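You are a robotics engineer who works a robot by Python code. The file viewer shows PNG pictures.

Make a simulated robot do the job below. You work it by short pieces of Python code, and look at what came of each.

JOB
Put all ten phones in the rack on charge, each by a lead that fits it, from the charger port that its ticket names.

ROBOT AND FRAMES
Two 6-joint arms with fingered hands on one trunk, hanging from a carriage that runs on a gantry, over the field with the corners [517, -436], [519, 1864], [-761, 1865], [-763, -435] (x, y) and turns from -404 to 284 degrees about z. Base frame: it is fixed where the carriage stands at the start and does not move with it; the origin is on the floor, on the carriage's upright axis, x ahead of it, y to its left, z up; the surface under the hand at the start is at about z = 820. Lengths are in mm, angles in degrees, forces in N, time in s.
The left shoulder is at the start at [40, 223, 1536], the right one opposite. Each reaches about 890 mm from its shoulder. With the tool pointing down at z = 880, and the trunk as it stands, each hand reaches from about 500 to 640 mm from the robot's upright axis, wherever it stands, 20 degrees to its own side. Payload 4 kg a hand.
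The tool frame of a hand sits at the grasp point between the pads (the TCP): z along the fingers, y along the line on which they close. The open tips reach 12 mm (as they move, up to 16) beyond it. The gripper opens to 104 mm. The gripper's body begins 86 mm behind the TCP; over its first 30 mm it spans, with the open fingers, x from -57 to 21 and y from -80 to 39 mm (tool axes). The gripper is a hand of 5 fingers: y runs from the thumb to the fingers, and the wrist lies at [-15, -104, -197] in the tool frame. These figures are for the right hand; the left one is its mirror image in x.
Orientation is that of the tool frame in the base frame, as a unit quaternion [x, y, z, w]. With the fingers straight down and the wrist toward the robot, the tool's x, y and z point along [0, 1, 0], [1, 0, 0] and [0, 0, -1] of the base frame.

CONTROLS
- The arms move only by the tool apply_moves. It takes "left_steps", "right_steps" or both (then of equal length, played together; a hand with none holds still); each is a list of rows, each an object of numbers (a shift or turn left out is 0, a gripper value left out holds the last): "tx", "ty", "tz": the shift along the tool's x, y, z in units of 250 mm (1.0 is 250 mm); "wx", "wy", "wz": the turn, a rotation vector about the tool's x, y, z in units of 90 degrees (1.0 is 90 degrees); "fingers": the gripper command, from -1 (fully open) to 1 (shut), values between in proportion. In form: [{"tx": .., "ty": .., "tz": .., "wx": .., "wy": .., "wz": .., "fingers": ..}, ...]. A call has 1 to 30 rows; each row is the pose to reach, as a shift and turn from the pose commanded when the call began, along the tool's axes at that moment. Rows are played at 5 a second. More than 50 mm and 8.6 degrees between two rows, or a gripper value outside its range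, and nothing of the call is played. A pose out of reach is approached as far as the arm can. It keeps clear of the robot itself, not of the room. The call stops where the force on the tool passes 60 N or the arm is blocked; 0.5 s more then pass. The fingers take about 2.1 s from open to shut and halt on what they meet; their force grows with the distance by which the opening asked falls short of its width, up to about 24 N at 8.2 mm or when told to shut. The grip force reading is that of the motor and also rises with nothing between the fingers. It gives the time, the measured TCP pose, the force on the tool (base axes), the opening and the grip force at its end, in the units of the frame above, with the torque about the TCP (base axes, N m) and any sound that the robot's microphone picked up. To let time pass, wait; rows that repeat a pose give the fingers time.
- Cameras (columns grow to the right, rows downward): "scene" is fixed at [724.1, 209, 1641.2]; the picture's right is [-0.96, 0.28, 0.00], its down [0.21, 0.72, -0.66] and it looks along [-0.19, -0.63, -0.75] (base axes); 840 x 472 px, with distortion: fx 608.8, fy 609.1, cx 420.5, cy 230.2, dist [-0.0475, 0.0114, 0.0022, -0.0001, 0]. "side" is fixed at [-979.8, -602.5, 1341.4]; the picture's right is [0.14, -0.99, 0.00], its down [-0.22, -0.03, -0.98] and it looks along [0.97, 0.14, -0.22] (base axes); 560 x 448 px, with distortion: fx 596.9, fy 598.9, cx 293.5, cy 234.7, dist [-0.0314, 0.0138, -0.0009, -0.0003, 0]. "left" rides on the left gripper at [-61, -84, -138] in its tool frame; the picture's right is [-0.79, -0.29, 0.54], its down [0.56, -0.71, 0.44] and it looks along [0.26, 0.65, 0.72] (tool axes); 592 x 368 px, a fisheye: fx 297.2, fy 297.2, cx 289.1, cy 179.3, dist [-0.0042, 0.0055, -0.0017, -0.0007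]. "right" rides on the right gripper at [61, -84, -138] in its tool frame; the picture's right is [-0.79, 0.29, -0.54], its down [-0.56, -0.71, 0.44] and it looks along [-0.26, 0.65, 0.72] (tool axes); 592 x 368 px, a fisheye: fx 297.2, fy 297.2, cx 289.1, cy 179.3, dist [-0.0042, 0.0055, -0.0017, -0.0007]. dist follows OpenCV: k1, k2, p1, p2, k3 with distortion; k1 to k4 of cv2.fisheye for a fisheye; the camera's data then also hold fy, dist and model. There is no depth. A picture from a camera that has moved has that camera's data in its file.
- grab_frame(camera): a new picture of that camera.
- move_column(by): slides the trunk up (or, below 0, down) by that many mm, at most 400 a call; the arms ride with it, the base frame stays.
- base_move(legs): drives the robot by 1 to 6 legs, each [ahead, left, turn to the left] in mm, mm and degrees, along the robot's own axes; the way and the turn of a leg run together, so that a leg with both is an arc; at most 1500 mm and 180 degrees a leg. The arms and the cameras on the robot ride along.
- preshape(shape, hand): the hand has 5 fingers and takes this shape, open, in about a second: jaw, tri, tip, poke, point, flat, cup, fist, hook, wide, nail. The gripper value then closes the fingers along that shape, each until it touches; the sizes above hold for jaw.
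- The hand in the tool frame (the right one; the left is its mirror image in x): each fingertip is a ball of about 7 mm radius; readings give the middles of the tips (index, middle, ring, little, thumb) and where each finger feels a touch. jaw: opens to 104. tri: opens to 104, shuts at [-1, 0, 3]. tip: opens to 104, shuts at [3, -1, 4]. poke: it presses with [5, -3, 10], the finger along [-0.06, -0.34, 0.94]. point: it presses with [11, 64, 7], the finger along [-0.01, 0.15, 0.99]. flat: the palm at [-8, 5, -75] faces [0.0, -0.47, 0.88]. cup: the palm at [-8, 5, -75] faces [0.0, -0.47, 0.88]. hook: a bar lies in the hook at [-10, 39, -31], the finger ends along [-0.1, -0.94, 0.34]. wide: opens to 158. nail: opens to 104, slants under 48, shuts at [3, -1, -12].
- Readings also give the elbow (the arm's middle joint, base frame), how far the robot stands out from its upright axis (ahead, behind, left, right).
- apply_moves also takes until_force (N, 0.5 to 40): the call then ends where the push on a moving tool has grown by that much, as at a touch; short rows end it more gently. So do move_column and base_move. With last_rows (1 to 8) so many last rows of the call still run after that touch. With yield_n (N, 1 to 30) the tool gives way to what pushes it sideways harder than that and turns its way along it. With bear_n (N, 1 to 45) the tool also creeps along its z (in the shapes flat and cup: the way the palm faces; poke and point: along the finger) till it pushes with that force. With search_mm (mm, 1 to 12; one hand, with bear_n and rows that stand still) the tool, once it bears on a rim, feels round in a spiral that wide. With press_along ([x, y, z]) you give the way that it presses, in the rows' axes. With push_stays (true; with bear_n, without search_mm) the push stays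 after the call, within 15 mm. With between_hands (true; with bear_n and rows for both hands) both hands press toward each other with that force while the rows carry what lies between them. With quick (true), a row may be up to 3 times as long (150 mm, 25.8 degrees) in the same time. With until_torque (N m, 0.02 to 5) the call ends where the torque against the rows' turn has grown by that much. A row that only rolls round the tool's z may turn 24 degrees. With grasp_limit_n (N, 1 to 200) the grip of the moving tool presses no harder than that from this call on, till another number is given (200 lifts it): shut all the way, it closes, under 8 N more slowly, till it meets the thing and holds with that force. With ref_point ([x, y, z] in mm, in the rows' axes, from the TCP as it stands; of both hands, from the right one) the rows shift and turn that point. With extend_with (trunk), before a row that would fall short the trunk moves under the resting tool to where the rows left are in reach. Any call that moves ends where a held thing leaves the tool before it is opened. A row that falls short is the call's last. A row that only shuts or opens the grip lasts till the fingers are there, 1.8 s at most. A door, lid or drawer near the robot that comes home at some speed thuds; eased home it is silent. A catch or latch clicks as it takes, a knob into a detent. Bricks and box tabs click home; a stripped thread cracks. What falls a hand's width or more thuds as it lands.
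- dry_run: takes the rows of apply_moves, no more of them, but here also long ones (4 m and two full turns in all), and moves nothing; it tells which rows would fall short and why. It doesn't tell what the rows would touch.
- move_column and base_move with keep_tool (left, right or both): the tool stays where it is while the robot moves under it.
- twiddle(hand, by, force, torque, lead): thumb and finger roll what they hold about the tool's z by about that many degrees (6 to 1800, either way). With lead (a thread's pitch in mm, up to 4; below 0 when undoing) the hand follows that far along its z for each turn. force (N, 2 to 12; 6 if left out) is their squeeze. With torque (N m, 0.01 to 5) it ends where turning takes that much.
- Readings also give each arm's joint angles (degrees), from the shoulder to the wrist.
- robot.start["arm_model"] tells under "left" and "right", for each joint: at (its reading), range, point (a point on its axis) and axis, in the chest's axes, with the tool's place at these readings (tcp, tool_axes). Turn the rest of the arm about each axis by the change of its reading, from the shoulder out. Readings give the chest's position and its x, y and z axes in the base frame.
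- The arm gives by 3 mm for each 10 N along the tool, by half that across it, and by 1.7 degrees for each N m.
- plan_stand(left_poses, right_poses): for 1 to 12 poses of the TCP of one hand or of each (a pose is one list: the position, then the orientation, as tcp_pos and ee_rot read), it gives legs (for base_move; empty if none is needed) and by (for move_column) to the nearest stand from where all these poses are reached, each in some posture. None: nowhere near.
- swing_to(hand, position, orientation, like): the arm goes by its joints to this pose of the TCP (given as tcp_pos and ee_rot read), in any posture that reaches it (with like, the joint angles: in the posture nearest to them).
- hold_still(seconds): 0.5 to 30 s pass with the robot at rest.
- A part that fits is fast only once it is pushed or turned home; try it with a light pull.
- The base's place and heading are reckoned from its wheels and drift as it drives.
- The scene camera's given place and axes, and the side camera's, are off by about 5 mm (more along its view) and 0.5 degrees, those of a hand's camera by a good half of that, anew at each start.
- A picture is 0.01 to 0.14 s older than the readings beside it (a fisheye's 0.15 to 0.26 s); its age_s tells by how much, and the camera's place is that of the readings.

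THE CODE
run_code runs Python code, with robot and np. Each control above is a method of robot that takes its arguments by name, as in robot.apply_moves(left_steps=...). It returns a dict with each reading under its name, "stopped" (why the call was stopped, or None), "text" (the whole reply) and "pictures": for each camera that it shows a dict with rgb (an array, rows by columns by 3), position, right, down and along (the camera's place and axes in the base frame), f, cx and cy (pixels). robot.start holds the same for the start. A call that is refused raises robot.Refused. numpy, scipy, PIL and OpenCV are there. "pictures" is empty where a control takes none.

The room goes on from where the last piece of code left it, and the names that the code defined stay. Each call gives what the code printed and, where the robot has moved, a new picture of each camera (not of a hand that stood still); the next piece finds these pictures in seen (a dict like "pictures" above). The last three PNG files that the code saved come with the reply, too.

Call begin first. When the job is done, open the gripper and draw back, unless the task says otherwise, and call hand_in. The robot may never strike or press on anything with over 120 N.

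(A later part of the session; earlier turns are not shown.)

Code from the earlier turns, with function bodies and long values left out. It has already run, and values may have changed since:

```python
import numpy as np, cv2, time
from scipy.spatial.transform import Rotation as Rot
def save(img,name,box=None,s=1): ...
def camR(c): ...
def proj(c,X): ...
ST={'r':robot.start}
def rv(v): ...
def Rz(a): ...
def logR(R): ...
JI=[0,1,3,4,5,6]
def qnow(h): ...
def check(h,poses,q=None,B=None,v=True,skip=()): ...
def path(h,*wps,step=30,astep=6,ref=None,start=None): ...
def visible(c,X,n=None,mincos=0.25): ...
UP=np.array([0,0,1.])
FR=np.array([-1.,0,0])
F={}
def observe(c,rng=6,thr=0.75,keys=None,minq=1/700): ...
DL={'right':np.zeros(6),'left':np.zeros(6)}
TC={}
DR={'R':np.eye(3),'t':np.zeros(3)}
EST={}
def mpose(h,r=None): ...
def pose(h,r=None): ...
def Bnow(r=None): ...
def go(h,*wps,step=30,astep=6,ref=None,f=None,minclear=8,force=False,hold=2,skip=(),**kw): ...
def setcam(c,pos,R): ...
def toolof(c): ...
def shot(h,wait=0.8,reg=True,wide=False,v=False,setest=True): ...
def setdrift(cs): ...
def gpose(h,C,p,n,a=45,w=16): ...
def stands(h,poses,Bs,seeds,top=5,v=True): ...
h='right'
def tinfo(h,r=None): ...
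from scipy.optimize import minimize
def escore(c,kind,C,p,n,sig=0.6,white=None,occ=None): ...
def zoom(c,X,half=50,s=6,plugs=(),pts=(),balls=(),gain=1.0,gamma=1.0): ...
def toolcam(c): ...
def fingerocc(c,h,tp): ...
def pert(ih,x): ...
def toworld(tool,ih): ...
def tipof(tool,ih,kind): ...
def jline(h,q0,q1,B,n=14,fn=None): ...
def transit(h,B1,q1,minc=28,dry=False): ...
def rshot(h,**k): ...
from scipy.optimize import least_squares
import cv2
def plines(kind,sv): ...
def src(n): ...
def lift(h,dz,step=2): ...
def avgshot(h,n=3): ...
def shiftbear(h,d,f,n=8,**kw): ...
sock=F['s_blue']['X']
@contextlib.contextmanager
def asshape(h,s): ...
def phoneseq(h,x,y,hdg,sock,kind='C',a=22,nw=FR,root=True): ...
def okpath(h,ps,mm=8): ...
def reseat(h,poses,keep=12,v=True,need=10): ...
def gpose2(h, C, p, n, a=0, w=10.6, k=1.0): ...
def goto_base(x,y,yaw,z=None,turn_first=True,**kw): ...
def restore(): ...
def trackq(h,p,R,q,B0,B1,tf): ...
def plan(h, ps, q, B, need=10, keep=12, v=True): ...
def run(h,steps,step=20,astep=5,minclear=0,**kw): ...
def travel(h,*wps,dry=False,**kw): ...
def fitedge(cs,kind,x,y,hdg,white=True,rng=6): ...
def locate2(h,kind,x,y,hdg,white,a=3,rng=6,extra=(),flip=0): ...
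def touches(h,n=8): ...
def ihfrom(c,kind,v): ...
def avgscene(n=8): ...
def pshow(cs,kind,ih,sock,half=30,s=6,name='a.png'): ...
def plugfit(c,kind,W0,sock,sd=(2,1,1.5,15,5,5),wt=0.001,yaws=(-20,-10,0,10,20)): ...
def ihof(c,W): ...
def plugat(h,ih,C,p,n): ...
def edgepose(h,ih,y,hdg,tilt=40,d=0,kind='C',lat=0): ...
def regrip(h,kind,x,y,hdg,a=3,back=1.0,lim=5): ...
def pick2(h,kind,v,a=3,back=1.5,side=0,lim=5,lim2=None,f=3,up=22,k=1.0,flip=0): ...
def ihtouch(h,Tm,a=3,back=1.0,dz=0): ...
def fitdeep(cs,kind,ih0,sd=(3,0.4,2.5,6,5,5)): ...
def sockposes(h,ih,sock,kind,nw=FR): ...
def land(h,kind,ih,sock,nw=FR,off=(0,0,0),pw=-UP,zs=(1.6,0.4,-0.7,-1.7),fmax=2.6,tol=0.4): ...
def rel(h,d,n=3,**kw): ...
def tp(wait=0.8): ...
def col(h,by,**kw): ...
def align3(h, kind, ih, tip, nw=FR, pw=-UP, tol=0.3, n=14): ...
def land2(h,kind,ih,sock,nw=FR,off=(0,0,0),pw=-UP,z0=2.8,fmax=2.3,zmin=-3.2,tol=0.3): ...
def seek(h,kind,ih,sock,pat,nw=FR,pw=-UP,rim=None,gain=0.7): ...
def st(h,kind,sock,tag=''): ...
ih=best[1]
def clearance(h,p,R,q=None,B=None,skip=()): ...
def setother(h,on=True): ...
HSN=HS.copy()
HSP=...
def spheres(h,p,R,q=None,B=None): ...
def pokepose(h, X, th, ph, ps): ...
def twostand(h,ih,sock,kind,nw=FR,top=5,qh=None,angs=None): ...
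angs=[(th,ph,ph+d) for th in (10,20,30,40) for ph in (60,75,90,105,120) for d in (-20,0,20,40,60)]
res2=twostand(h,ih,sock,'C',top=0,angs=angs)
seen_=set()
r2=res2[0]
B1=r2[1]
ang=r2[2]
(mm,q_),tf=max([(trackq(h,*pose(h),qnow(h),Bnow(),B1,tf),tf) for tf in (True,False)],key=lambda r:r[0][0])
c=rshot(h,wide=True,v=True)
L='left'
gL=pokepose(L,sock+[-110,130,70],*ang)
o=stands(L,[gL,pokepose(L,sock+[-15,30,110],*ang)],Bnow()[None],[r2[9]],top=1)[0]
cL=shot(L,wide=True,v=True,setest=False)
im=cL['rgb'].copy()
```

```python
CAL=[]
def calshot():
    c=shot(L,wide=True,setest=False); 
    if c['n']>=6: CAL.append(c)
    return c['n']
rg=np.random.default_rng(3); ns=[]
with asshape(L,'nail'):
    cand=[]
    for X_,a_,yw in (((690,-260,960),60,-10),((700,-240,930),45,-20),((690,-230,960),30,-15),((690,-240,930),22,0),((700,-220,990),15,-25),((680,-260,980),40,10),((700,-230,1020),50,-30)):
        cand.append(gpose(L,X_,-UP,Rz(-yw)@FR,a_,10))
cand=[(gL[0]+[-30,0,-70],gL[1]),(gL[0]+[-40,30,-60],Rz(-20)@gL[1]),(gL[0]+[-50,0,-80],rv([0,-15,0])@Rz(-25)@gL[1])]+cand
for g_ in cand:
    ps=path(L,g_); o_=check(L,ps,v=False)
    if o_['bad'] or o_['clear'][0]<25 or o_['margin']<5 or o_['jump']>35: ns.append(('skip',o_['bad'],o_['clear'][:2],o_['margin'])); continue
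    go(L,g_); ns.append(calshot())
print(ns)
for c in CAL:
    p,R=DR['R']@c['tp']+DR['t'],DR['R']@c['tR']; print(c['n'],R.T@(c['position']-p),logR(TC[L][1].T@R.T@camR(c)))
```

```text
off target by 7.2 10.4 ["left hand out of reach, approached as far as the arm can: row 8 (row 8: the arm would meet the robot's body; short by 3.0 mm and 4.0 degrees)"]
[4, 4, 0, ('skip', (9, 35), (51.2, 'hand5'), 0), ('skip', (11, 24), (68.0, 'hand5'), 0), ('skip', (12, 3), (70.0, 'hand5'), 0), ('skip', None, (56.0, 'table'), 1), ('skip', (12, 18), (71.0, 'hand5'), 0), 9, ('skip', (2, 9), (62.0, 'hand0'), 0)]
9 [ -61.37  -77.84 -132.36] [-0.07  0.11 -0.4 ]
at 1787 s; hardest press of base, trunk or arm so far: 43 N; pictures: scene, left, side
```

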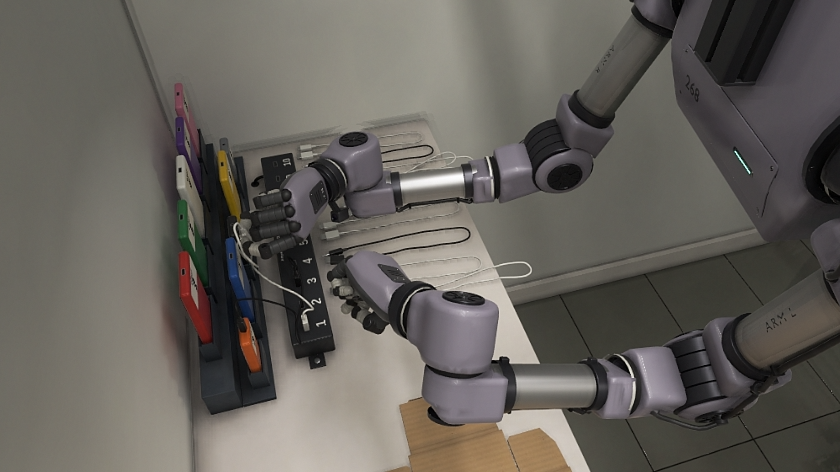

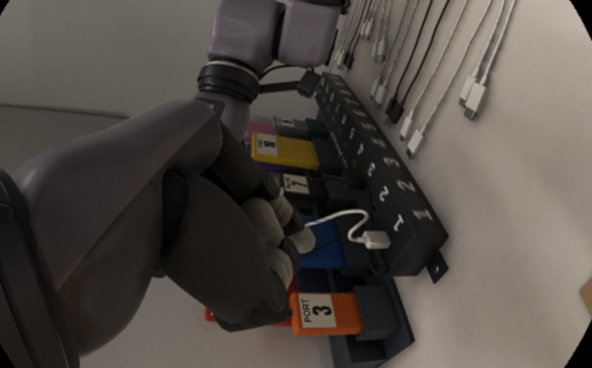

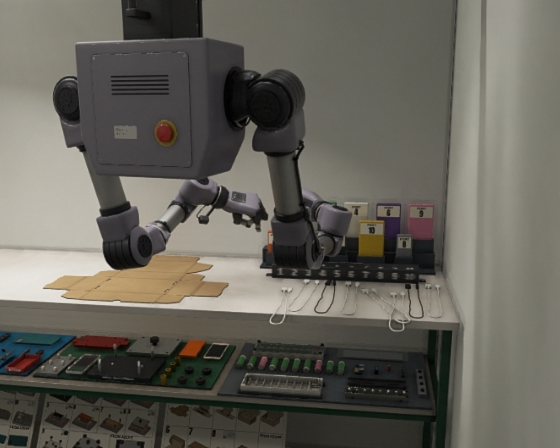

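```python
p0,R0=pose(L); ns=[]
for i in range(60):
    if len(CAL)>=14: break
    g_=(p0+rg.uniform([-30,-50,-50],[50,40,60]),rv(rg.uniform(-22,22,3))@R0); ps=path(L,g_); o_=check(L,ps,v=False)
    if o_['bad'] or o_['clear'][0]<30 or o_['margin']<10 or o_['jump']>35 or o_['q'][1]<-6: continue
    if g_[0][0]>705 and g_[0][2]<960: continue
    go(L,g_); ns.append(calshot())
print(ns)
OB=[[o_ for o_ in observe(c,2,0.8) if np.linalg.norm(o_[1]-proj(c,F[o_[0]]['X']))<1.0] for c in CAL]
def resid(x,usef=True):
    out=[]; o0,Rc0=np.array([-61,-84.3,-137.5]),TC0L
    for i,(c,ob) in enumerate(zip(CAL,OB)):
        e=x[11+6*i:17+6*i]; Rd=Rz(x[6]); p=Rd@(c['tp']-[740,-300,0])+[740,-300,0]+x[7:10]+e[:3]; R=Rd@c['tR']@rv(e[3:])
        cc=setcam(c,p+R@(o0+x[:3]),R@Rc0@rv(x[3:6])); cc['f']=c['f']*(1+x[10]); cc['fy']=c['fy']*(1+x[10])
        out.append(((proj(cc,np.array([F[k]['X'] for k,_,_ in ob]))-np.array([u for _,u,_ in ob]))/0.2).ravel()); out.append(e/[.8,.8,.8,.12,.12,.12])
    out.append(np.r_[x[:3]/5,x[3:6]/0.5,x[6]/0.3,(x[7:10]-[-1.5,1.2,0])/[1.5,1.5,0.8],x[10]/(0.01 if usef else 1e-6)])
    return np.concatenate(out)
TC0L=CAL[0]['tR'].T@CAL[0]['raw'][1]; print(TC0L,CAL[0]['tR'].T@(CAL[0]['raw'][0]-CAL[0]['tp']))
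for uf in (True,False):
    s=least_squares(resid,np.zeros(11+6*len(CAL)),args=(uf,),loss='soft_l1',f_scale=2); J=s.jac; sd=np.sqrt(np.diag(np.linalg.inv(J.T@J)))
    print(np.round(s.x[:11],3).tolist(),np.round(sd[:11],3).tolist(),round(s.cost,1),[len(o_) for o_ in OB])
```

```text
off target by 4.6 10.6 []
off target by 1.4 10.5 []
off target by 8.0 10.5 []
[3, 6, 18]
[[-0.79  0.56  0.26]
 [-0.29 -0.71  0.65]
 [ 0.54  0.44  0.72]] [ -59.99  -82.56 -139.2 ]
[0.87, 3.405, 5.069, 0.067, 0.218, -0.016, 0.074, -1.117, 0.344, -0.165, 0.001] [1.479, 1.801, 2.02, 0.26, 0.157, 0.107, 0.237, 1.265, 1.378, 0.753, 0.006] 18.0 [8, 6, 18]
[0.902, 3.467, 5.195, 0.073, 0.213, -0.016, 0.073, -1.113, 0.335, -0.164, 0.0] [1.423, 1.626, 1.249, 0.25, 0.145, 0.107, 0.236, 1.264, 1.375, 0.753, 0.0] 18.0 [8, 6, 18]
at 1795 s; hardest press of base, trunk or arm so far: 43 N; pictures: scene, left, side
```

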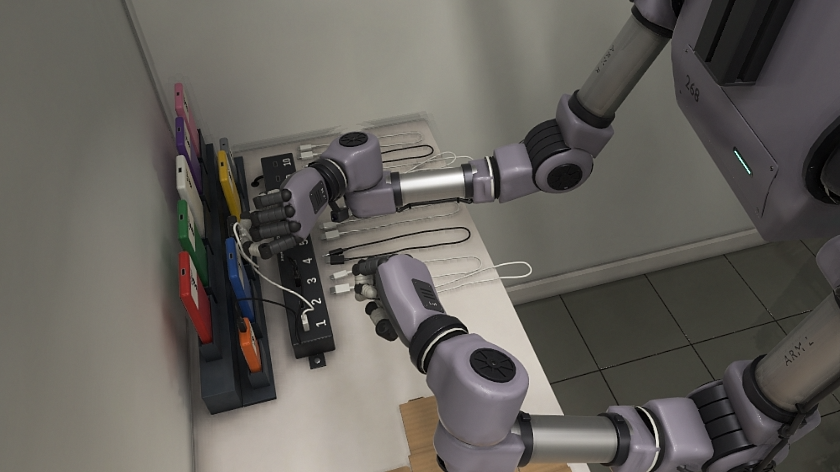

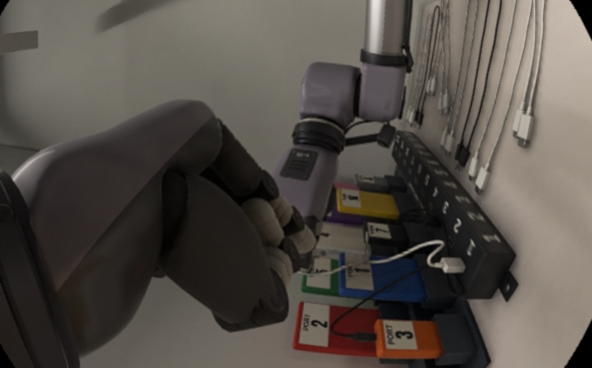

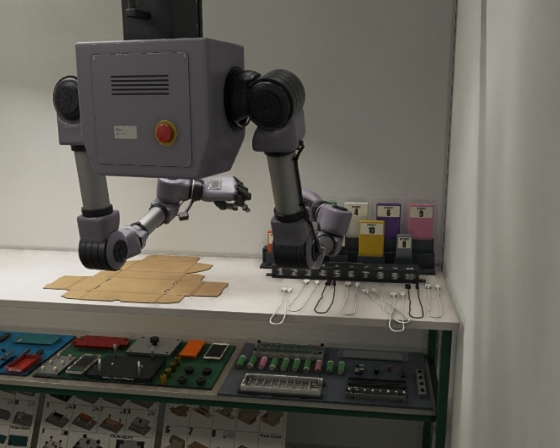

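```python
EST[L]=None; p0,R0=pose(L); print(p0,qnow(L)); ns=[]
for i in range(400):
    if len(CAL)>=18 or len(ns)>24: break
    g_=(p0+rg.uniform([-10,-30,-50],[80,70,70]),rv(rg.uniform(-20,20,3))@R0); EST[L]=None; ps=path(L,g_); o_=check(L,ps,v=False)
    if o_['bad'] or o_['clear'][0]<30 or o_['margin']<8 or o_['jump']>35 or o_['q'][1]<-3: continue
    if g_[0][0]>700 and g_[0][2]<960: continue
    go(L,g_); ns.append(calshot())
print(ns); EST[L]=None
OB=[[o_ for o_ in observe(c,2,0.8) if np.linalg.norm(o_[1]-proj(c,F[o_[0]]['X']))<1.0] for c in CAL]
NOM=(np.mean([c['tR'].T@(c['raw'][0]-c['tp']) for c in CAL],0),Rot.from_matrix([c['tR'].T@c['raw'][1] for c in CAL]).mean().as_matrix()); print(NOM,TC[L])
def resid(x,usef=True):
    out=[]; o0,Rc0=TC[L]
    for i,(c,ob) in enumerate(zip(CAL,OB)):
        e=x[11+6*i:17+6*i]; Rd=Rz(x[6]); p=Rd@(c['tp']-[740,-300,0])+[740,-300,0]+x[7:10]+e[:3]; R=Rd@c['tR']@rv(e[3:])
        cc=setcam(c,p+R@(o0+x[:3]),R@Rc0@rv(x[3:6])); cc['f']=c['f']*(1+x[10]); cc['fy']=c['fy']*(1+x[10])
        out.append(((proj(cc,np.array([F[k]['X'] for k,_,_ in ob]))-np.array([u for _,u,_ in ob]))/0.2).ravel()); out.append(e/[.8,.8,.8,.12,.12,.12])
    out.append(np.r_[x[:3]/5,x[3:6]/0.5,x[6]/0.3,(x[7:10]-[-1.5,1.2,0])/[1.5,1.5,0.8],x[10]/(0.01 if usef else 1e-6)])
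    return np.concatenate(out)
for uf in (True,False):
    s=least_squares(resid,np.zeros(11+6*len(CAL)),args=(uf,),loss='soft_l1',f_scale=2); J=s.jac; sd=np.sqrt(np.diag(np.linalg.inv(J.T@J)))
    print(np.round(s.x[:11],3).tolist(),np.round(sd[:11],3).tolist(),round(s.cost,1),[len(o_) for o_ in OB])
```

```text
[ 667.58 -230.42 1036.8 ] [  -0.9   -0.9    0.   106.9 -109.5   66.1   64.9]
[14, 7, 13, 15, 21, 14, 15, 14, 15, 11, 13, 21, 22, 0, 22, 0, 15]
(array([ -60.96,  -83.36, -138.43]), array([[-0.79,  0.56,  0.26],
       [-0.29, -0.71,  0.65],
       [ 0.54,  0.44,  0.72]])) (array([ -61. ,  -84.3, -137.5]), array([[-0.79,  0.56,  0.26],
       [-0.29, -0.71,  0.65],
       [ 0.54,  0.44,  0.72]]))
[0.255, 4.484, 4.136, -0.043, 0.217, -0.037, -0.1, -0.688, -0.457, -0.748, -0.002] [0.769, 0.952, 0.977, 0.126, 0.064, 0.043, 0.131, 0.678, 0.828, 0.616, 0.002] 176.7 [8, 6, 18, 14, 7, 13, 15, 21, 15, 15, 15, 15, 12, 15, 21, 24, 22, 15]
[0.215, 4.226, 3.724, -0.056, 0.242, -0.036, -0.089, -0.742, -0.468, -0.731, -0.0] [0.765, 0.868, 0.748, 0.125, 0.051, 0.043, 0.13, 0.671, 0.828, 0.614, 0.0] 176.9 [8, 6, 18, 14, 7, 13, 15, 21, 15, 15, 15, 15, 12, 15, 21, 24, 22, 15]
at 1837 s; hardest press of base, trunk or arm so far: 43 N; pictures: scene, left, side
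```

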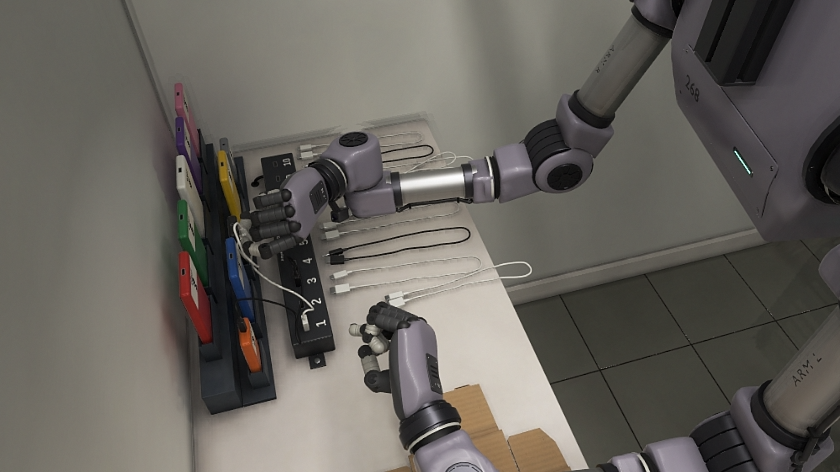

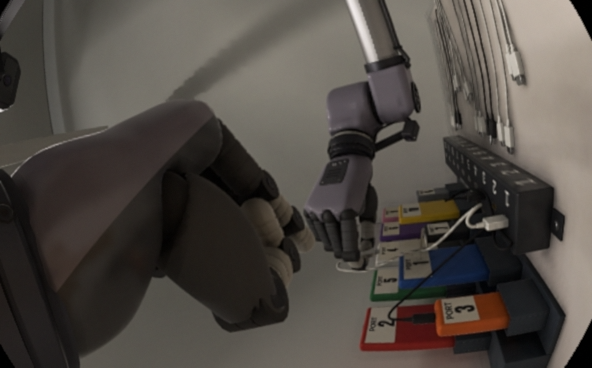

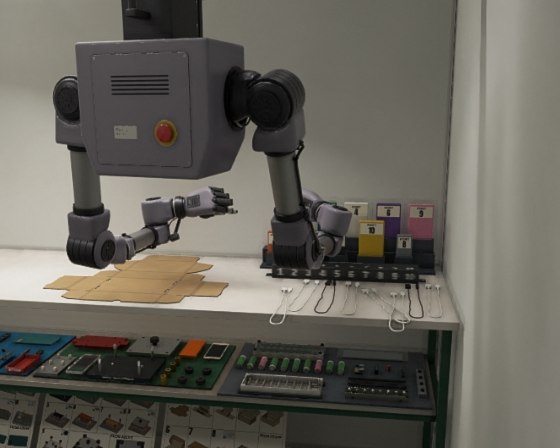

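```python
for n in ['pokepose','setother','clearance','land2','seek','align3','push','shiftbear','bear','go','toppush','pick2','gpose2','fithand','fitdeep','toolof','setdrift','register']:
    try:
        print(src(n))
    except Exception as e:
        print(n,'ERR',e)
print(TC,DL,DR)
print(s.x)
```

```text
.7):
    c=rshot(h); r_=sock-c['position']; r_[2]=0; r_=unit(r_); l_=np.cross(UP,r_); ds=[] if rim is None else [rim]
    for a_,b_ in pat:
        c,e,d,tot=land2(h,kind,ih,sock,nw,r_*a_+l_*b_,pw)
        if (ds and d<max(ds)-gain) or d<-2.2: return c,e,True
        ds.append(d); col(h,-tot)
    return c,e,False

#196 def align3(h,kind,ih,tip,nw=FR,pw=-UP,tol=0.3,n=14):
    # the joints move in steps: retry about the mean until one landing is good
    c=rshot(h); go(h,plugtool(h,ih,tip,kind,pw,nw),step=4,minclear=-14); es=[]; bias=[]; cmd=np.zeros(3)
    for i in range(n):
        c=rshot(h,wait=0.7); e=tipof(toolof(c),ih,kind)-tip; es.append(round(float(np.linalg.norm(e[:2])),1))
        if np.linalg.norm(e[:2])<tol*(1+i/14): break
        bias.append(e-cmd); new=-np.mean(bias[-4:],0)+np.array([0,0,rng_.uniform(-0.3,0.9)]); rel(h,new-cmd,n=1); cmd=new
    return c,e,es

#65 def push(h,forces,lim=None,rows=12):
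    for fN in forces:
        kw={} if lim is None else dict(grasp_limit_n=lim)
        r=upd(robot.apply_moves(**{h+'_steps':[{}]*rows},bear_n=fN,press_along=dn(h),**kw)); EST[h]=None; tinfo(h)
        if any('snap' in l or 'click' in l for l in rest(r)): print('HEARD at',fN,rest(r)); return True
    return False

#124 def shiftbear(h,d,f,n=8,**kw):
    R=pose(h)[1]; rows=[]
    for k in range(n):
        t=R.T@np.array([d[0],d[1],0.])*min(1,(k+1)/(n/2))/250; rows.append(dict(tx=float(t[0]),ty=float(t[1]),tz=float(t[2])))
    r=upd(robot.apply_moves(**{h+'_steps':rows},bear_n=f,press_along=dn(h),**kw)); EST[h]=None; return r

#106 def bear(h,f,rows=6,**kw):
    r=upd(robot.apply_moves(**{h+'_steps':[{}]*rows},bear_n=f,press_along=dn(h),**kw)); EST[h]=None; return r

#19 def go(h,*wps,step=30,astep=6,ref=None,f=None,minclear=8,force=False,hold=2,skip=(),**kw):
    ps=path(h,*wps,step=step,astep=astep,ref=ref); o=check(h,ps,v=False,skip=skip)
    c0=clearance(h,*pose(h),qnow(h),Bnow(),skip)[0]
    if not force and (o['bad'] or o['clear'][0]<min(minclear,c0-0.5) or o['jump']>45): raise RuntimeError('path refused %s'%o)
    ps=ps+[ps[-1]]*hold
    r=play(h,ps,f,**kw); p,R=mpose(h)
    e=np.linalg.norm(p-ps[-1][0]); ea=np.linalg.norm(logR(R.T@ps[-1][1]))
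    if (e>7 or ea>1.5) and not r['stopped']: print('off target by',round(e,1),round(ea,1),[l for l in r['text'].split('\n') if 'short' in l or 'reach' in l])
    return r

#88 def toppush(h,kind,sock,gap,nw=FR,a=55,forces=(5,10,14,17,20),lim=8,off=(0,0,0)):
    # the tips close round the cord just above the plug and bear on its rear shoulders
    W=PL[kind]['W']; top=gap+PL[kind]['L']; o=gframe(h,5)[0]
    g=gpose(h,sock+[0,0,top+9.5]+np.array(off),-UP,nw,a,5)
    go(h,g,step=5,astep=4,ref=o,minclear=-6); c=rshot(h); go(h,g,minclear=-6)
    fingers(h,1.0,4,grasp_limit_n=lim); c0=rshot(h); tinfo(h); print('  tips',np.mean(c0['tips'],0)-sock,c0['n'])
    ok=pushnull(h,forces); c1=rshot(h); print('  tips',np.mean(c1['tips'],0)-sock,'snap',ok)
    for c in (c0,c1): c['W']=seated(kind,sock,0)
    return ok,[c0,c1]

#189 def pick2(h,kind,v,a=3,back=1.5,side=0,lim=5,lim2=None,f=3,up=22,k=1.0,flip=0):
    p_=hd(v[2]); W=PL[kind]['W']; g=gpose2(h,np.array([v[0],v[1],828.0])-back*p_+side*np.cross(UP,p_),hd(v[2]+flip),UP,a,W,k)
    go(h,(g[0]+[0,0,22],g[1]),minclear=-2); go(h,(g[0]+[0,0,10],g[1]),minclear=-2); c=shot(h)
    go(h,(g[0]+[0,0,5],g[1]),step=3,minclear=-5); bear(h,f,10); c1=tshot(h); print(' tips',c1['tips'],c1['n'])
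    if np.mean(c1['tips'],0)[2]>831: print('NOT DOWN'); return None,[c1]
    upd(robot.apply_moves(**{h+'_steps':[{'fingers':1.0}]*5},bear_n=f,press_along=dn(h),grasp_limit_n=lim)); EST[h]=None
    if lim2: upd(robot.apply_moves(**{h+'_steps':[{'fingers':1.0}]*6},bear_n=f,press_along=dn(h),grasp_limit_n=lim2)); EST[h]=None
    c2=tshot(h)
    if ST['r'][h+'_grip_width']<2: print('NOTHING HELD'); return None,[c1,c2]
    vv,s_=fitflat([c2],kind,*v,None,rng=3); ih0=ihfrom(c2,kind,vv)
    lift(h,up,5); c3=tshot(h); x_,s_=fithand([c3],kind,ih0,True,sd=(2,1.5,1,5,4,5)); print(' in hand',x_,round(s_,2)); ih=pert(ih0,x_); print(' ',ih)
    return ih,[c1,c2,c3]

#143 def gpose2(h,C,p,n,a=0,w=10.6,k=1.0):
    # as gpose, but (k=1) the tool's own z, not the line of the tips, sets the roll
    p=unit(p); n=unit(np.array(n,float)-p*(p@np.array(n,float)))
    z=p*np.sin(np.radians(a))-n*np.cos(np.radians(a)); y=np.cross(p,n) if h=='right' else np.cross(n,p)
    I,T=tips(h,w); d=I-T; d[2]*=(1-k); yy=unit(d); zz=unit(np.array([0,0,1.])-yy*yy[2]); G=np.stack([np.cross(yy,zz),yy,zz],1); R=frameYZ(y,z)@G.T
    return np.array(C,float)-R@((I+T)/2),R

#35 def fithand(cs,kind,ih,white,sd=(3,1.0,1.2,5,7,5),wt=0.0015,tp=None):
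    h=cs[0]['hand']; tp=tp or ST['r'][h+'_fingertips']; occ=fingerocc(cs[0],h,tp); cts=[toolcam(c) for c in cs]; sd=np.array(sd,float)
    for c in cts: grads(c,1.2); grads(c,0.6)
    def f(x,sig): return -np.mean([escore(c,kind,*pert(ih,x),sig,None,occ) for c in cts])+wt*np.sum((x/sd)**2)
    G=[np.array([a,b,0,0,0,c_]) for a in (-3,-1.5,0,1.5,3) for b in (-1.5,0,1.5) for c_ in (-8,-4,0,4,8)]
    v=min(G,key=lambda x:f(x,1.2)); st=np.array([1,0.7,1,3,4,3.])
    for sig in (1.2,0.6,0.6):
        s=minimize(f,v,args=(sig,),method='Nelder-Mead',options=dict(initial_simplex=np.vstack([v,v+np.diag(st)]),xatol=0.03,fatol=1e-5,maxfev=500)); v=s.x; st=st*0.7
    return v,-s.fun

#190 def fitdeep(cs,kind,ih0,sd=(3,0.4,2.5,6,5,5)):
    best=None
    for dz in (-2,0,2):
        i0=pert(ih0,np.array([0,0,dz,0,0,0.])); x,s_=fithand(cs,kind,i0,True,sd=sd)
        if best is None or s_>best[0]: best=(s_,pert(i0,x),x+[0,0,dz,0,0,0])
    print(' fit',best[2],round(best[0],3)); return best[1]

#19 def toolof(c):
    o,Rc=TC[c['hand']]; R=camR(c)@Rc.T; return c['position']-R@o,R

#19 def setdrift(cs):
    yaw=np.mean([logR(camR(c)@c['cal'][1].T)[2] for c in cs]); DR['R']=Rz(yaw)
    t=np.mean([c['position']-DR['R']@c['cal'][0] for c in cs],0); t[2]=0; DR['t']=t
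    print('drift yaw',round(yaw,2),'at work',DR['R']@np.array([740,-500,860.])+t-np.array([740,-500,860.]))

#80 def register(c,wide=False,v=False):
    c0=c; n=0; e=[9]
    for rng,thr in (((10,0.8),(3,0.8)) if wide else ((4,0.8),)):
        ob=[o for o in observe(c,rng,thr) if not(rng>5 and o[0][0] in '0123uv')]
        for it in range(6):
            if len(ob)<2 or (len(ob)==2 and min(o[2] for o in ob)<0.9): return c0,0
            c1,e=pnp(c0,ob,*((8,0.6) if wide else (1.2,0.15)))
            bad=e>max(0.5,e.max()*0.6)
            if not bad.any(): break
            ob=[o for o,b_ in zip(ob,bad) if not b_]
        c=c1; n=len(ob)
    if v: print('reg n',n,'rms',round(float(np.sqrt(np.mean(e**2))),2),'shift',toolof(c)[0]-toolof(c0)[0],logR(camR(c)@camR(c0).T))
    return c,n

{'right': (array([  62.17,  -84.98, -139.02]), array([[-0.79, -0.55, -0.26],
       [ 0.29, -0.71,  0.65],
       [-0.54,  0.44,  0.72]])), 'left': (array([ -61. ,  -84.3, -137.5]), array([[-0.79,  0.56,  0.26],
       [-0.29, -0.71,  0.65],
       [ 0.54,  0.44,  0.72]]))} {'right': array([-0.43, -1.31, -2.22,  0.02, -0.02,  0.28]), 'left': array([0., 0., 0., 0., 0., 0.]), 'scene': array([ 1.84, -2.04,  6.31,  0.39,  0.16, -0.41])} {'R': array([[ 1.  ,  0.01,  0.  ],
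       [-0.01,  1.  , -0.  ],
       [-0.  ,  0.  ,  1.  ]]), 't': array([1.97, 7.92, 0.  ])}
[ 0.22  4.23  3.72 -0.06  0.24 -0.04 -0.09 -0.74 -0.47 -0.73 -0.    0.12 -0.74 -0.07 -0.09 -0.06 -0.13  0.16  0.29 -0.21 -0.02 -0.01 -0.05  0.73  0.02  0.08
  0.01  0.03  0.02 -0.06  0.22 -0.45  0.05 -0.06 -0.09  0.69 -0.55  0.1  -0.01  0.05  0.06  1.42 -0.02  0.78  0.06  0.07  0.13  1.02 -1.3  -0.17  0.04 -0.01
 -0.01 -0.67  0.11 -0.59  0.02  0.13  0.   -0.06  0.13 -0.68  0.06 -0.05 -0.05 -0.22 -0.11  0.57  0.01  0.1   0.   -0.56 -0.22 -1.32  0.1   0.02 -0.03 -0.75
  0.86  0.44 -0.17  0.03  0.1   0.5   0.52  0.4  -0.05 -0.25  0.09 -0.49  0.15  0.36  0.09  0.05  0.07  0.6  -0.27  0.31  0.05 -0.06 -0.07 -1.19 -0.55 -0.36
 -0.06 -0.04  0.06 -1.07 -0.1   0.27 -0.06  0.07  0.03  0.14  1.04 -0.38 -0.04 -0.07 -0.15]
at 1837 s; hardest press of base, trunk or arm so far: 43 N; pictures: none, as the robot has not moved
```

```python
for n in ['pokepose','setother','clearance','land2','shot','rshot','tshot','col','rel','lift','pose','mpose','upd','play','dn']:
    try:
        print(src(n))
    except Exception as e:
        print(n,'ERR',e)
```

```text
#204 def pokepose(h,X,th,ph,ps):
    # fingertip middle at X; the finger leans th from upright toward azimuth ph; the wrist side points to azimuth ps
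    sx=1 if h=='right' else -1; fT=unit([-0.06*sx,-0.34,0.94]); yT=unit(np.array([0,-1.,0])-fT*(-fT[1])); tipc=np.array([5.9*sx,5.9,5.2])
    f=-(UP*np.cos(np.radians(th))+hd(ph)*np.sin(np.radians(th))); y=unit(hd(ps)-f*(f@hd(ps)))
    R=np.stack([f,y,np.cross(f,y)],1)@np.stack([fT,yT,np.cross(fT,yT)],1).T
    return np.array(X,float)-R@tipc,R

#204 def setother(h,on=True):
    o=other(h); OTH[h]=spheres(o,*pose(o),qnow(o),Bnow()) if on else None

#204 def clearance(h,p,R,q=None,B=None,skip=()):
    best=_clear0(h,p,R,q,B,skip)
    if OTH.get(h) is not None and 'hand' not in skip:
        C,r=spheres(h,p,R,q,B); Co,ro=OTH[h]; d=np.linalg.norm(C[:,None]-Co[None],axis=2)-r[:,None]-ro[None]; i,j=np.unravel_index(d.argmin(),d.shape)
        if d[i,j]<best[0]: best=(round(float(d[i,j]),1),'hand%d'%j,int(i))
    return best

#196 def land2(h,kind,ih,sock,nw=FR,off=(0,0,0),pw=-UP,z0=2.8,fmax=2.3,zmin=-3.2,tol=0.3):
    c,e,es=align3(h,kind,ih,sock+np.array(off,float)+[0,0,z0],nw,pw,tol); F0=meanF(h); z=e[2]+z0; log=[]; tot=0
    for i in range(7):
        by=-(z+0.2) if i==0 else -0.9; col(h,by); tot+=by; c=rshot(h,wait=0.7); e=tipof(toolof(c),ih,kind)-sock; Fm=meanF(h)-F0; z=e[2]; log.append((np.round(e,1).tolist(),np.round(Fm,1).tolist()))
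        if Fm[2]>fmax or z<zmin: break
    d=z+(Fm[2]-2.5)/1.4; print(' land',np.round(off,1)[:2],len(es),log,'d',round(d,1)); return c,e,d,tot

#19 def shot(h,wait=0.8,reg=True,wide=False,v=False,setest=True):
    if wait: upd(robot.hold_still(seconds=wait))
    c=dict(robot.grab_frame(camera=h)['pictures'][h])
    if h not in ('left','right'): return corr(c,DL[h]) if h in DL else c
    c['hand']=h; c['raw']=(c['position'].copy(),camR(c)); c['tp'],c['tR']=rawpose(h)
    c=corr(c,DL[h]); c['cal']=(c['position'].copy(),camR(c)); c=setcam(c,DR['R']@c['position']+DR['t'],DR['R']@camR(c)); c['n']=0
    if reg:
        c,n=register(c,wide,v); c['n']=n
        if n>=5 and setest: EST[h]=toolof(c)
    return c

#80 def rshot(h,**k):
    c=shot(h,**k)
    if c['n']<2:
        c2,n=register(c,wide=True)
        if n>=3: c=c2; c['n']=n
    if c['n']>=2: EST[h]=toolof(c)
    c['tips']=tipsw(h,c); c['ft']=ST['r'][h+'_fingertips']; return c

#32 def tshot(h,**k):
    c=shot(h,**k); c['tips']=tipsw(h,c); tinfo(h); return c

#196 def col(h,by,**kw):
    r=upd(robot.move_column(by=float(by),**kw)); EST[h]=None; return r

#195 def rel(h,d,n=3,**kw):
    R=pose(h)[1]; t=R.T@np.array(d,float)/250
    rows=[dict(tx=float(t[0]*s),ty=float(t[1]*s),tz=float(t[2]*s)) for s in list(np.linspace(0,1,n+1)[1:])+[1,1]]
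    r=upd(robot.apply_moves(**{h+'_steps':rows},**kw)); EST[h]=None; return r

#117 def lift(h,dz,step=2):
    p,R=pose(h); go(h,(p+[0,0,dz],R),step=step,minclear=-14)

#19 def pose(h,r=None):
    if r is None and EST.get(h) is not None: return EST[h][0].copy(),EST[h][1].copy()
    return mpose(h,r)

#19 def mpose(h,r=None):
    p,R=rawpose(h,r); return DR['R']@p+DR['t'],DR['R']@R

#86 def upd(r):
    if 'left_tcp_pos' in r: ST['r']=r
    for l in r.get('text','').split('\n'):
        if 'heard' in l: print('>>',l,'t',r.get('time_s')); HEARD.append((r.get('time_s'),l))
    return r

#19 def play(h,poses,f=None,**kw):
    r=None
    for i in range(0,len(poses),30):
        p0,R0=pose(h); ch=poses[i:i+30]; rows=[row(p0,R0,p,R,f) for p,R in ch]
        r=upd(robot.apply_moves(**{h+'_steps':rows},**kw))
        pm,Rm=mpose(h)
        plain=not r['stopped'] and not any(k in kw for k in ('bear_n','yield_n','search_mm'))
        if plain and (np.linalg.norm(pm-ch[-1][0])<12 or i+30<len(poses)): EST[h]=(np.array(ch[-1][0],float),ch[-1][1])
        else: EST[h]=None
        if r['stopped']: print('STOPPED',r['stopped']); break
    return r

#25 def dn(h): return [float(x) for x in pose(h)[1].T@np.array([0,0,-1.])]
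at 1837 s; hardest press of base, trunk or arm so far: 43 N; pictures: none, as the robot has not moved
```

```python
print(src('corr')); print(src('toolcam')); print(src('tipsw')); print(src('plugfit')); print(src('pert')); print(src('toworld')); print(src('pshow')); print(src('spheres'))
o0,Rc0=TC['left']; calL=s.x[:6].copy()
oL=o0+calL[:3]; RcL=Rc0@rv(calL[3:6])
cl=shot('left',reg=False)
pr,Rr=cl['tp'],cl['tR']; onom=Rr.T@(cl['raw'][0]-pr); Rnom=Rr.T@cl['raw'][1]; print(onom,logR(Rnom.T@Rc0))
```

```text
#14 def corr(c,dl):
    # camera corrected by dl = (shift in camera axes, rotation vector in camera axes)
    o=dict(c); R=camR(c); o['position']=c['position']+R@dl[:3]; R=R@rv(dl[3:6]); o['right'],o['down'],o['along']=R.T; return o

#35 def toolcam(c):
    o=setcam(c,*TC[c['hand']]); return o

#23 def tipsw(h,c=None):
    p,R=pose(h) if c is None else toolof(c); t=np.array(ST['r'][h+'_fingertips']); return [p+R@t[0],p+R@t[4]]

#176 def plugfit(c,kind,W0,sock,sd=(2,1,1.5,15,5,5),wt=0.001,yaws=(-20,-10,0,10,20)):
    h=c['hand']; occf=fingerocc(c,h,c['ft']); u0=proj(c,sock+[0,0,1.5]); d=unit(proj(c,sock+[0,5,1.5])-proj(c,sock+[0,-5,1.5])); e=np.array([-d[1],d[0]]); e*=np.sign(e@(proj(c,sock+[0,0,12])-u0))
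    occ=lambda pts:occf(pts)|((pts-u0)@e<0); sd=np.array(sd,float)
    f=lambda x,sig:-escore(c,kind,*pert(W0,x),sig,None,occ)+wt*np.sum((x/sd)**2)
    v=min([np.array([a_,b_,0,y_,0,r_]) for a_ in (-2,-1,0,1) for b_ in (-1,0,1) for y_ in yaws for r_ in (-4,0,4)],key=lambda x:f(x,0.9)); st=np.array([.7,.5,.7,6,3,2.])
    for sig in (0.9,0.6):
        s=minimize(f,v,args=(sig,),method='Nelder-Mead',options=dict(initial_simplex=np.vstack([v,v+np.diag(st)]),xatol=0.05,fatol=1e-5,maxfev=400)); v=s.x; st=st*0.6
    W=pert(W0,v); t=W[0]+W[1]*(PL[kind]['L']/2+PL[kind]['l'])-sock
    print('  plug tip',t,'axis',W[1],'yaw',round(np.degrees(np.arctan2(-W[2][1],-W[2][0])),1),'x',v,'score',round(-s.fun,3)); return W

#35 def pert(ih,x):
    C,p,n=ih; s=np.cross(n,p); M=np.stack([p,s,n],1); R=rv(M@x[3:6]); return C+M@x[:3],R@p,R@n

#35 def toworld(tool,ih): p,R=tool; return p+R@ih[0],R@ih[1],R@ih[2]

#174 def pshow(cs,kind,ih,sock,half=30,s=6,name='a.png'):
    save(np.hstack([zoom(c_,sock+[0,0,9],half,s,[(kind,*toworld(toolof(c_),ih))],[sock],gamma=0.75) for c_ in cs]),name)

#204 def spheres(h,p,R,q=None,B=None):
    S_=(HSP if SHAPE[h]=='poke' else HSN).copy()
    if h=='left': S_[:,0]*=-1
    C=S_[:,:3]@R.T+p; r=S_[:,3]
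    if q is not None:
        pts=fkb(h,np.array(q)[None])[2][0]@Rz(B[3]).T+B[:3]
        sh,el,wr=pts[1],pts[2],pts[4]
        ex=[(sh,95),(sh*.5+el*.5,65),(el,85),(el*.7+wr*.3,70),(el*.4+wr*.6,50),(el*.15+wr*.85,55)]
        C=np.vstack([C,[e[0] for e in ex]]); r=np.concatenate([r,[e[1] for e in ex]])
    return C,r

[ -61.74  -84.65 -137.1 ] [-0.05  0.19 -0.16]
at 1837 s; hardest press of base, trunk or arm so far: 43 N; pictures: scene, side
```

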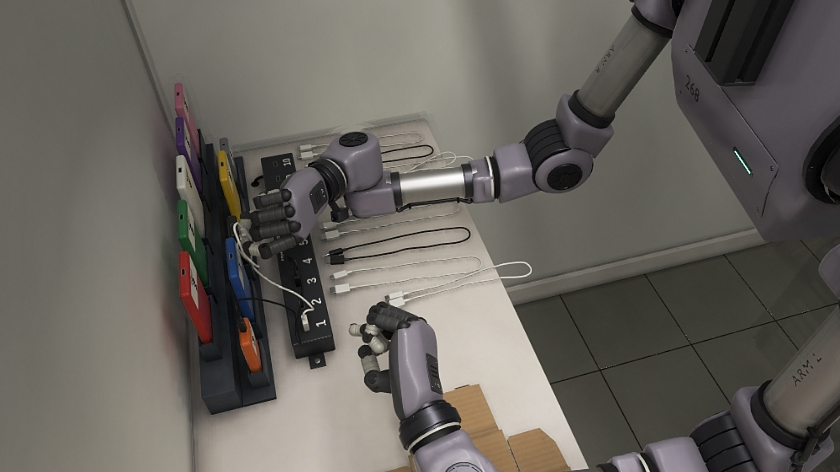

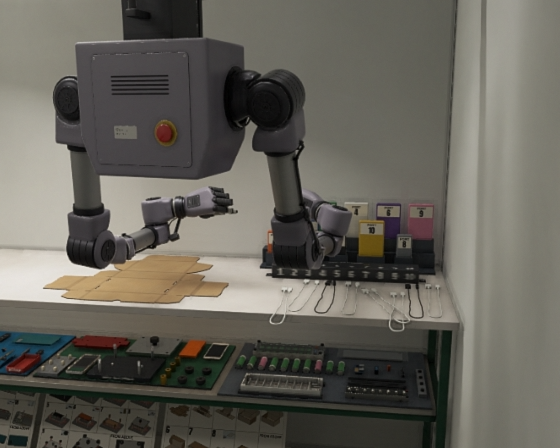

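```python
TC['left']=(oL,RcL); DL['left']=np.concatenate([Rc0.T@(oL-np.array([-61,-84,-137.9])),logR(Rc0.T@RcL)]); print(DL['left'])
DR['R']=Rz(-0.09); DR['t']=np.array([740,-300,0.])+np.array([-0.7,-0.5,0])-DR['R']@np.array([740,-300,0.])
EST['left']=EST['right']=None
cl=rshot('left',v=True); cr=rshot('right',v=True)
print(cl['n'],cr['n'])
for c_ in (cl,cr): print(toolof(c_)[0]-mpose(c_['hand'])[0], logR(toolof(c_)[1]@mpose(c_['hand'])[1].T))
tinfo('right'); print(ih, tipof(toolof(cr),ih,'C')-sock)
Wp=toworld(toolof(cr),ih)
save(np.hstack([zoom(c_,Wp[0],40,6,[('C',*Wp)],[sock],gamma=0.75) for c_ in (cl,cr)]),'a.png')
save(np.hstack([cl['rgb'],cr['rgb']]),'b.png')
print(src('zoom')); print(src('escore'))
```

```text
[ 0.94 -0.86  5.55 -0.06  0.24 -0.04]
reg n 13 rms 0.18 shift [ 0.09  1.04 -0.87] [ 0.03  0.37 -0.04]
reg n 15 rms 0.25 shift [-0.59  1.77 -1.13] [-0.08 -0.13 -0.35]
13 15
[ 0.45  0.91 -1.24] [-0.11  0.16 -0.05]
[-1.13 -0.05 -0.9 ] [-0.06 -0.18 -0.45]
r w 4.9 g 11.1 F [-0.1, -0.19, 0.02] I [7.7, 6.9, -11.9] T [-2.6, -11.8, -13.4] touch [[5.1, 4.2, -11.8], None, None, None, [0.1, -8.0, -13.6]] [] 
(array([  3.12,  -2.54, -12.57]), array([ 0.94, -0.35, -0.03]), array([ 0.02,  0.13, -0.99])) [-29.66   6.78  22.21]
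#29 def zoom(c,X,half=50,s=6,plugs=(),pts=(),balls=(),gain=1.0,gamma=1.0):
    u,v=np.round(proj(c,X)).astype(int); im=cv2.copyMakeBorder(c['rgb'],600,600,600,600,cv2.BORDER_CONSTANT)[v-half+600:v+half+600,u-half+600:u+half+600]
    if gamma!=1 or gain!=1: im=np.clip(255*gain*(im/255.)**gamma,0,255).astype(np.uint8)
    im=cv2.resize(im,None,fx=s,fy=s,interpolation=cv2.INTER_CUBIC); T2=lambda q:tuple(np.round(((q-[u-half,v-half]+.5)*s-.5)*16).astype(int).tolist()); T=lambda P_:T2(proj(c,P_))
    for pl in plugs:
        for q in outline(c,*pl)[0]: cv2.circle(im,T2(q),14,(255,0,0),-1,cv2.LINE_AA,4)
    for P_ in pts: cv2.circle(im,T(P_),36,(0,255,0),-1,cv2.LINE_AA,4)
    for P_ in balls: cv2.circle(im,T(P_),int(16*s*7*c['f']/np.linalg.norm(P_-c['position'])),(0,200,255),1,cv2.LINE_AA,4)
    return im

#29 def escore(c,kind,C,p,n,sig=0.6,white=None,occ=None):
    pts,nr,part=outline(c,kind,C,p,n); gx,gy=grads(c,sig); yx=pts[:,::-1].T
    g=map_coordinates(gx,yx,order=1)*nr[:,0]+map_coordinates(gy,yx,order=1)*nr[:,1]
    v=np.abs(g) if white is None else np.where(part==0,np.maximum(-g if white else g,0),np.abs(g))
    v=np.sqrt(v+0.004)-np.sqrt(0.004)
    if occ is not None: v=v*~occ(pts)
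    return v.sum()/140
at 1839 s; hardest press of base, trunk or arm so far: 43 N; pictures: scene, side, a.png, b.png
```

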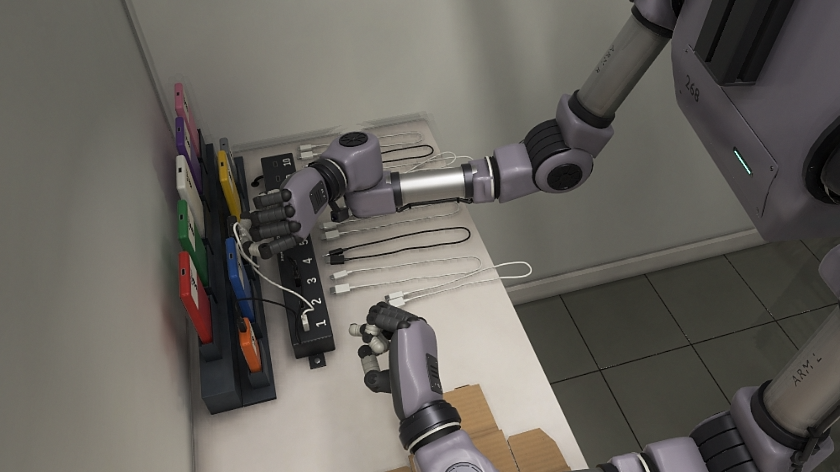

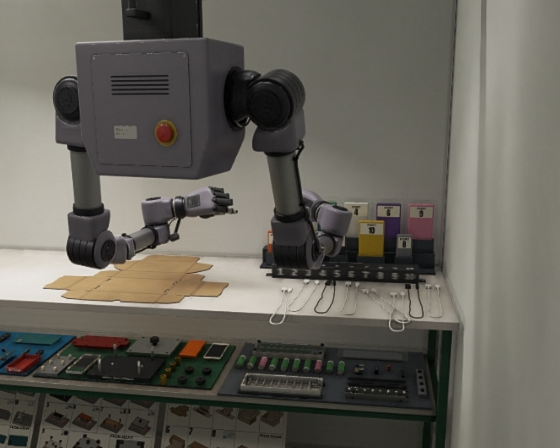

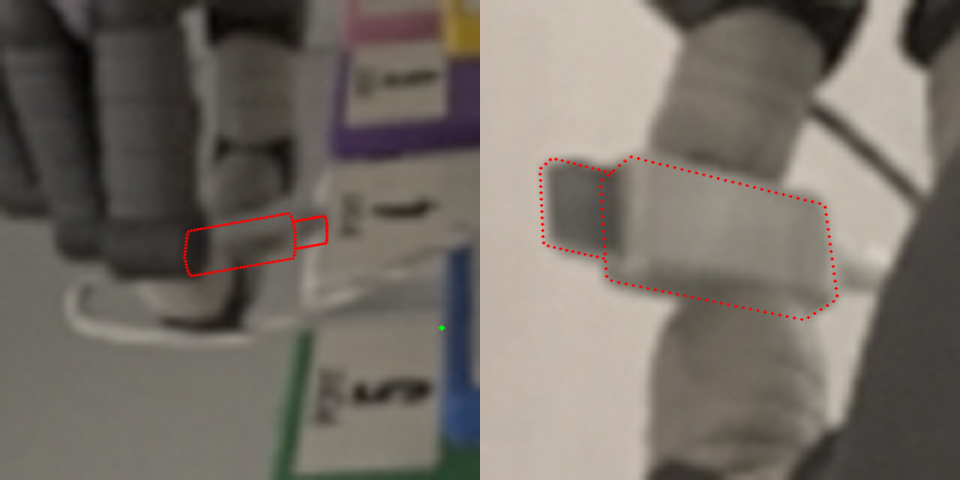

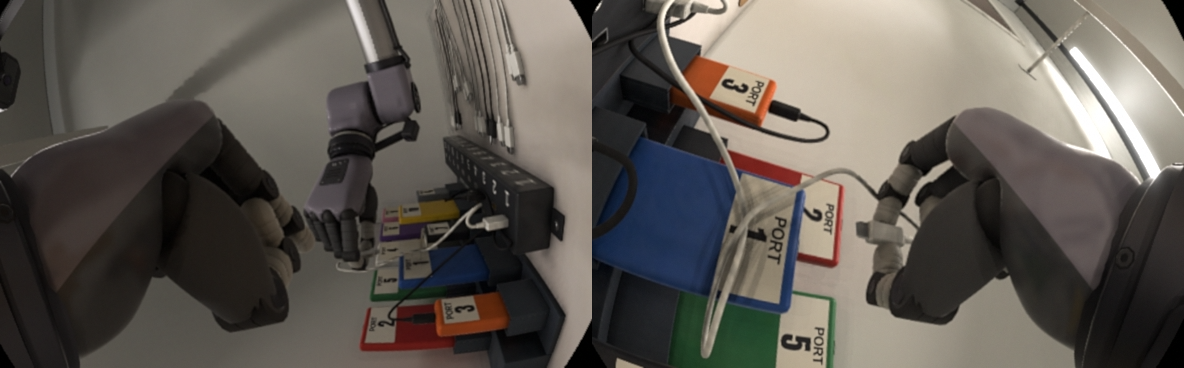

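```python
print(HSP); print(HSN); print(ST['r']['left_fingertips']); print(ang); print(r2[9] if len(r2)>9 else None); print(qnow('left'),qnow('right'),Bnow())
def fit2(cs,hold,kind,ih0,sd=(2,1,1.5,6,8,5),wt=0.0015,w2=0.7):
    # cs: pictures from the holding hand and from the other; the tool pose comes from the holding hand's
    own=[c for c in cs if c['hand']==hold]; T=toolof(own[0]); occ=fingerocc(own[0],hold,ST['r'][hold+'_fingertips']); sd=np.array(sd,float)
    def f(x,sig):
        i=pert(ih0,x); v=0
        for c in cs:
            if c['hand']==hold: v+=escore(toolcam(c) if False else c,kind,*toworld(toolof(c),i),sig,None,occ)
            else: v+=w2*escore(c,kind,*toworld(T,i),sig,None,None)
        return -v+wt*np.sum((x/sd)**2)
    v=min([np.array([a,0,b,0,p_,0.]) for a in (-1,0,1) for b in (-1,0,1) for p_ in (-10,-5,0,5,10)],key=lambda x:f(x,0.9)); st=np.array([.7,.5,.7,4,4,3.])
    for sig in (0.9,0.6,0.6):
        s_=minimize(f,v,args=(sig,),method='Nelder-Mead',options=dict(initial_simplex=np.vstack([v,v+np.diag(st)]),xatol=0.03,fatol=1e-5,maxfev=500)); v=s_.x; st=st*0.7
    print(' fit2',v,round(-s_.fun,3)); return pert(ih0,v)
print(src('avgshot'))
cl=avgshot('left'); cr=avgshot('right')
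ih2=fit2([cl,cr],'right','C',ih)
Wp=toworld(toolof(cr),ih2); print(Wp, tipof(toolof(cr),ih2,'C')-sock)
save(np.hstack([zoom(cl,Wp[0],24,10,[('C',*Wp)],[sock],gamma=0.6),zoom(cl,Wp[0],24,10,gamma=0.6),zoom(cr,Wp[0],40,6,[('C',*Wp)],[sock],gamma=0.75)]),'a.png')
```

```text
[[ -18.    5.  -95.   36.]
 [ -18.  -35. -115.   38.]
 [ -15.  -70. -150.   42.]
 [ -15. -104. -197.   60.]
 [  66.  -92. -148.   26.]
 [  10.   33.  -62.   12.]
 [   9.   28.  -32.   10.]
 [   7.   15.  -10.    8.]
 [   0.  -42.  -72.   17.]
 [   4.  -36.  -42.   13.]
 [   8.  -14.  -38.   11.]
 [ -10.   33.  -52.   11.]
 [ -30.   31.  -56.   11.]
 [ -48.   26.  -60.   11.]
 [ -10.   13.  -32.   10.]
 [ -28.   10.  -39.   10.]
 [ -45.    6.  -46.   10.]]
[[ -18.    5.  -95.   36.]
 [ -18.  -35. -115.   38.]
 [ -15.  -70. -150.   42.]
 [ -15. -104. -197.   60.]
 [  66.  -92. -148.   26.]
 [  10.   35.  -65.   12.]
 [   9.   42.  -42.   11.]
 [   8.   30.  -24.    9.]
 [   0.  -48.  -72.   17.]
 [   0.  -48.  -38.   12.]
 [   0.  -32.  -22.    9.]
 [ -10.   35.  -55.   11.]
 [ -30.   33.  -58.   11.]
 [ -48.   28.  -62.   11.]
 [ -10.   15.  -36.   10.]
 [ -28.   12.  -43.   10.]
 [ -45.    8.  -50.   10.]]
[[-5.4, -2.6, 2.5], [9.4, -3.2, -47.6], [26.2, -6.6, -54.9], [41.3, -10.0, -62.4], [-6.1, -3.0, -40.5]]
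(10, 75, 95)
[  49.52   -7.77    0.     47.86 -120.87   78.94  110.63]
[  0.2   5.5   0.   90.2 -77.7  70.9  24.5] [ 14.2   0.9   0.   71.3 -75.9  50.4   4.6] [ 201.71 -169.16 1340.6   -10.24]
#117 def avgshot(h,n=3):
    ims=[rshot(h)]+[shot(h,wait=0,reg=False) for i in range(n-1)]; c=ims[0]; c['rgb']=np.mean([i['rgb'].astype(float) for i in ims],0).astype(np.uint8); return c

 fit2 [ 0.81  0.53  0.85 -5.09 -3.19  1.74] 0.357
(array([ 791.49, -379.98, 1019.03]), array([-0.15, -0.09, -0.99]), array([-0.99, -0.01,  0.15])) [-31.64   5.76  21.68]
at 1841 s; hardest press of base, trunk or arm so far: 43 N; pictures: scene, side, a.png
```

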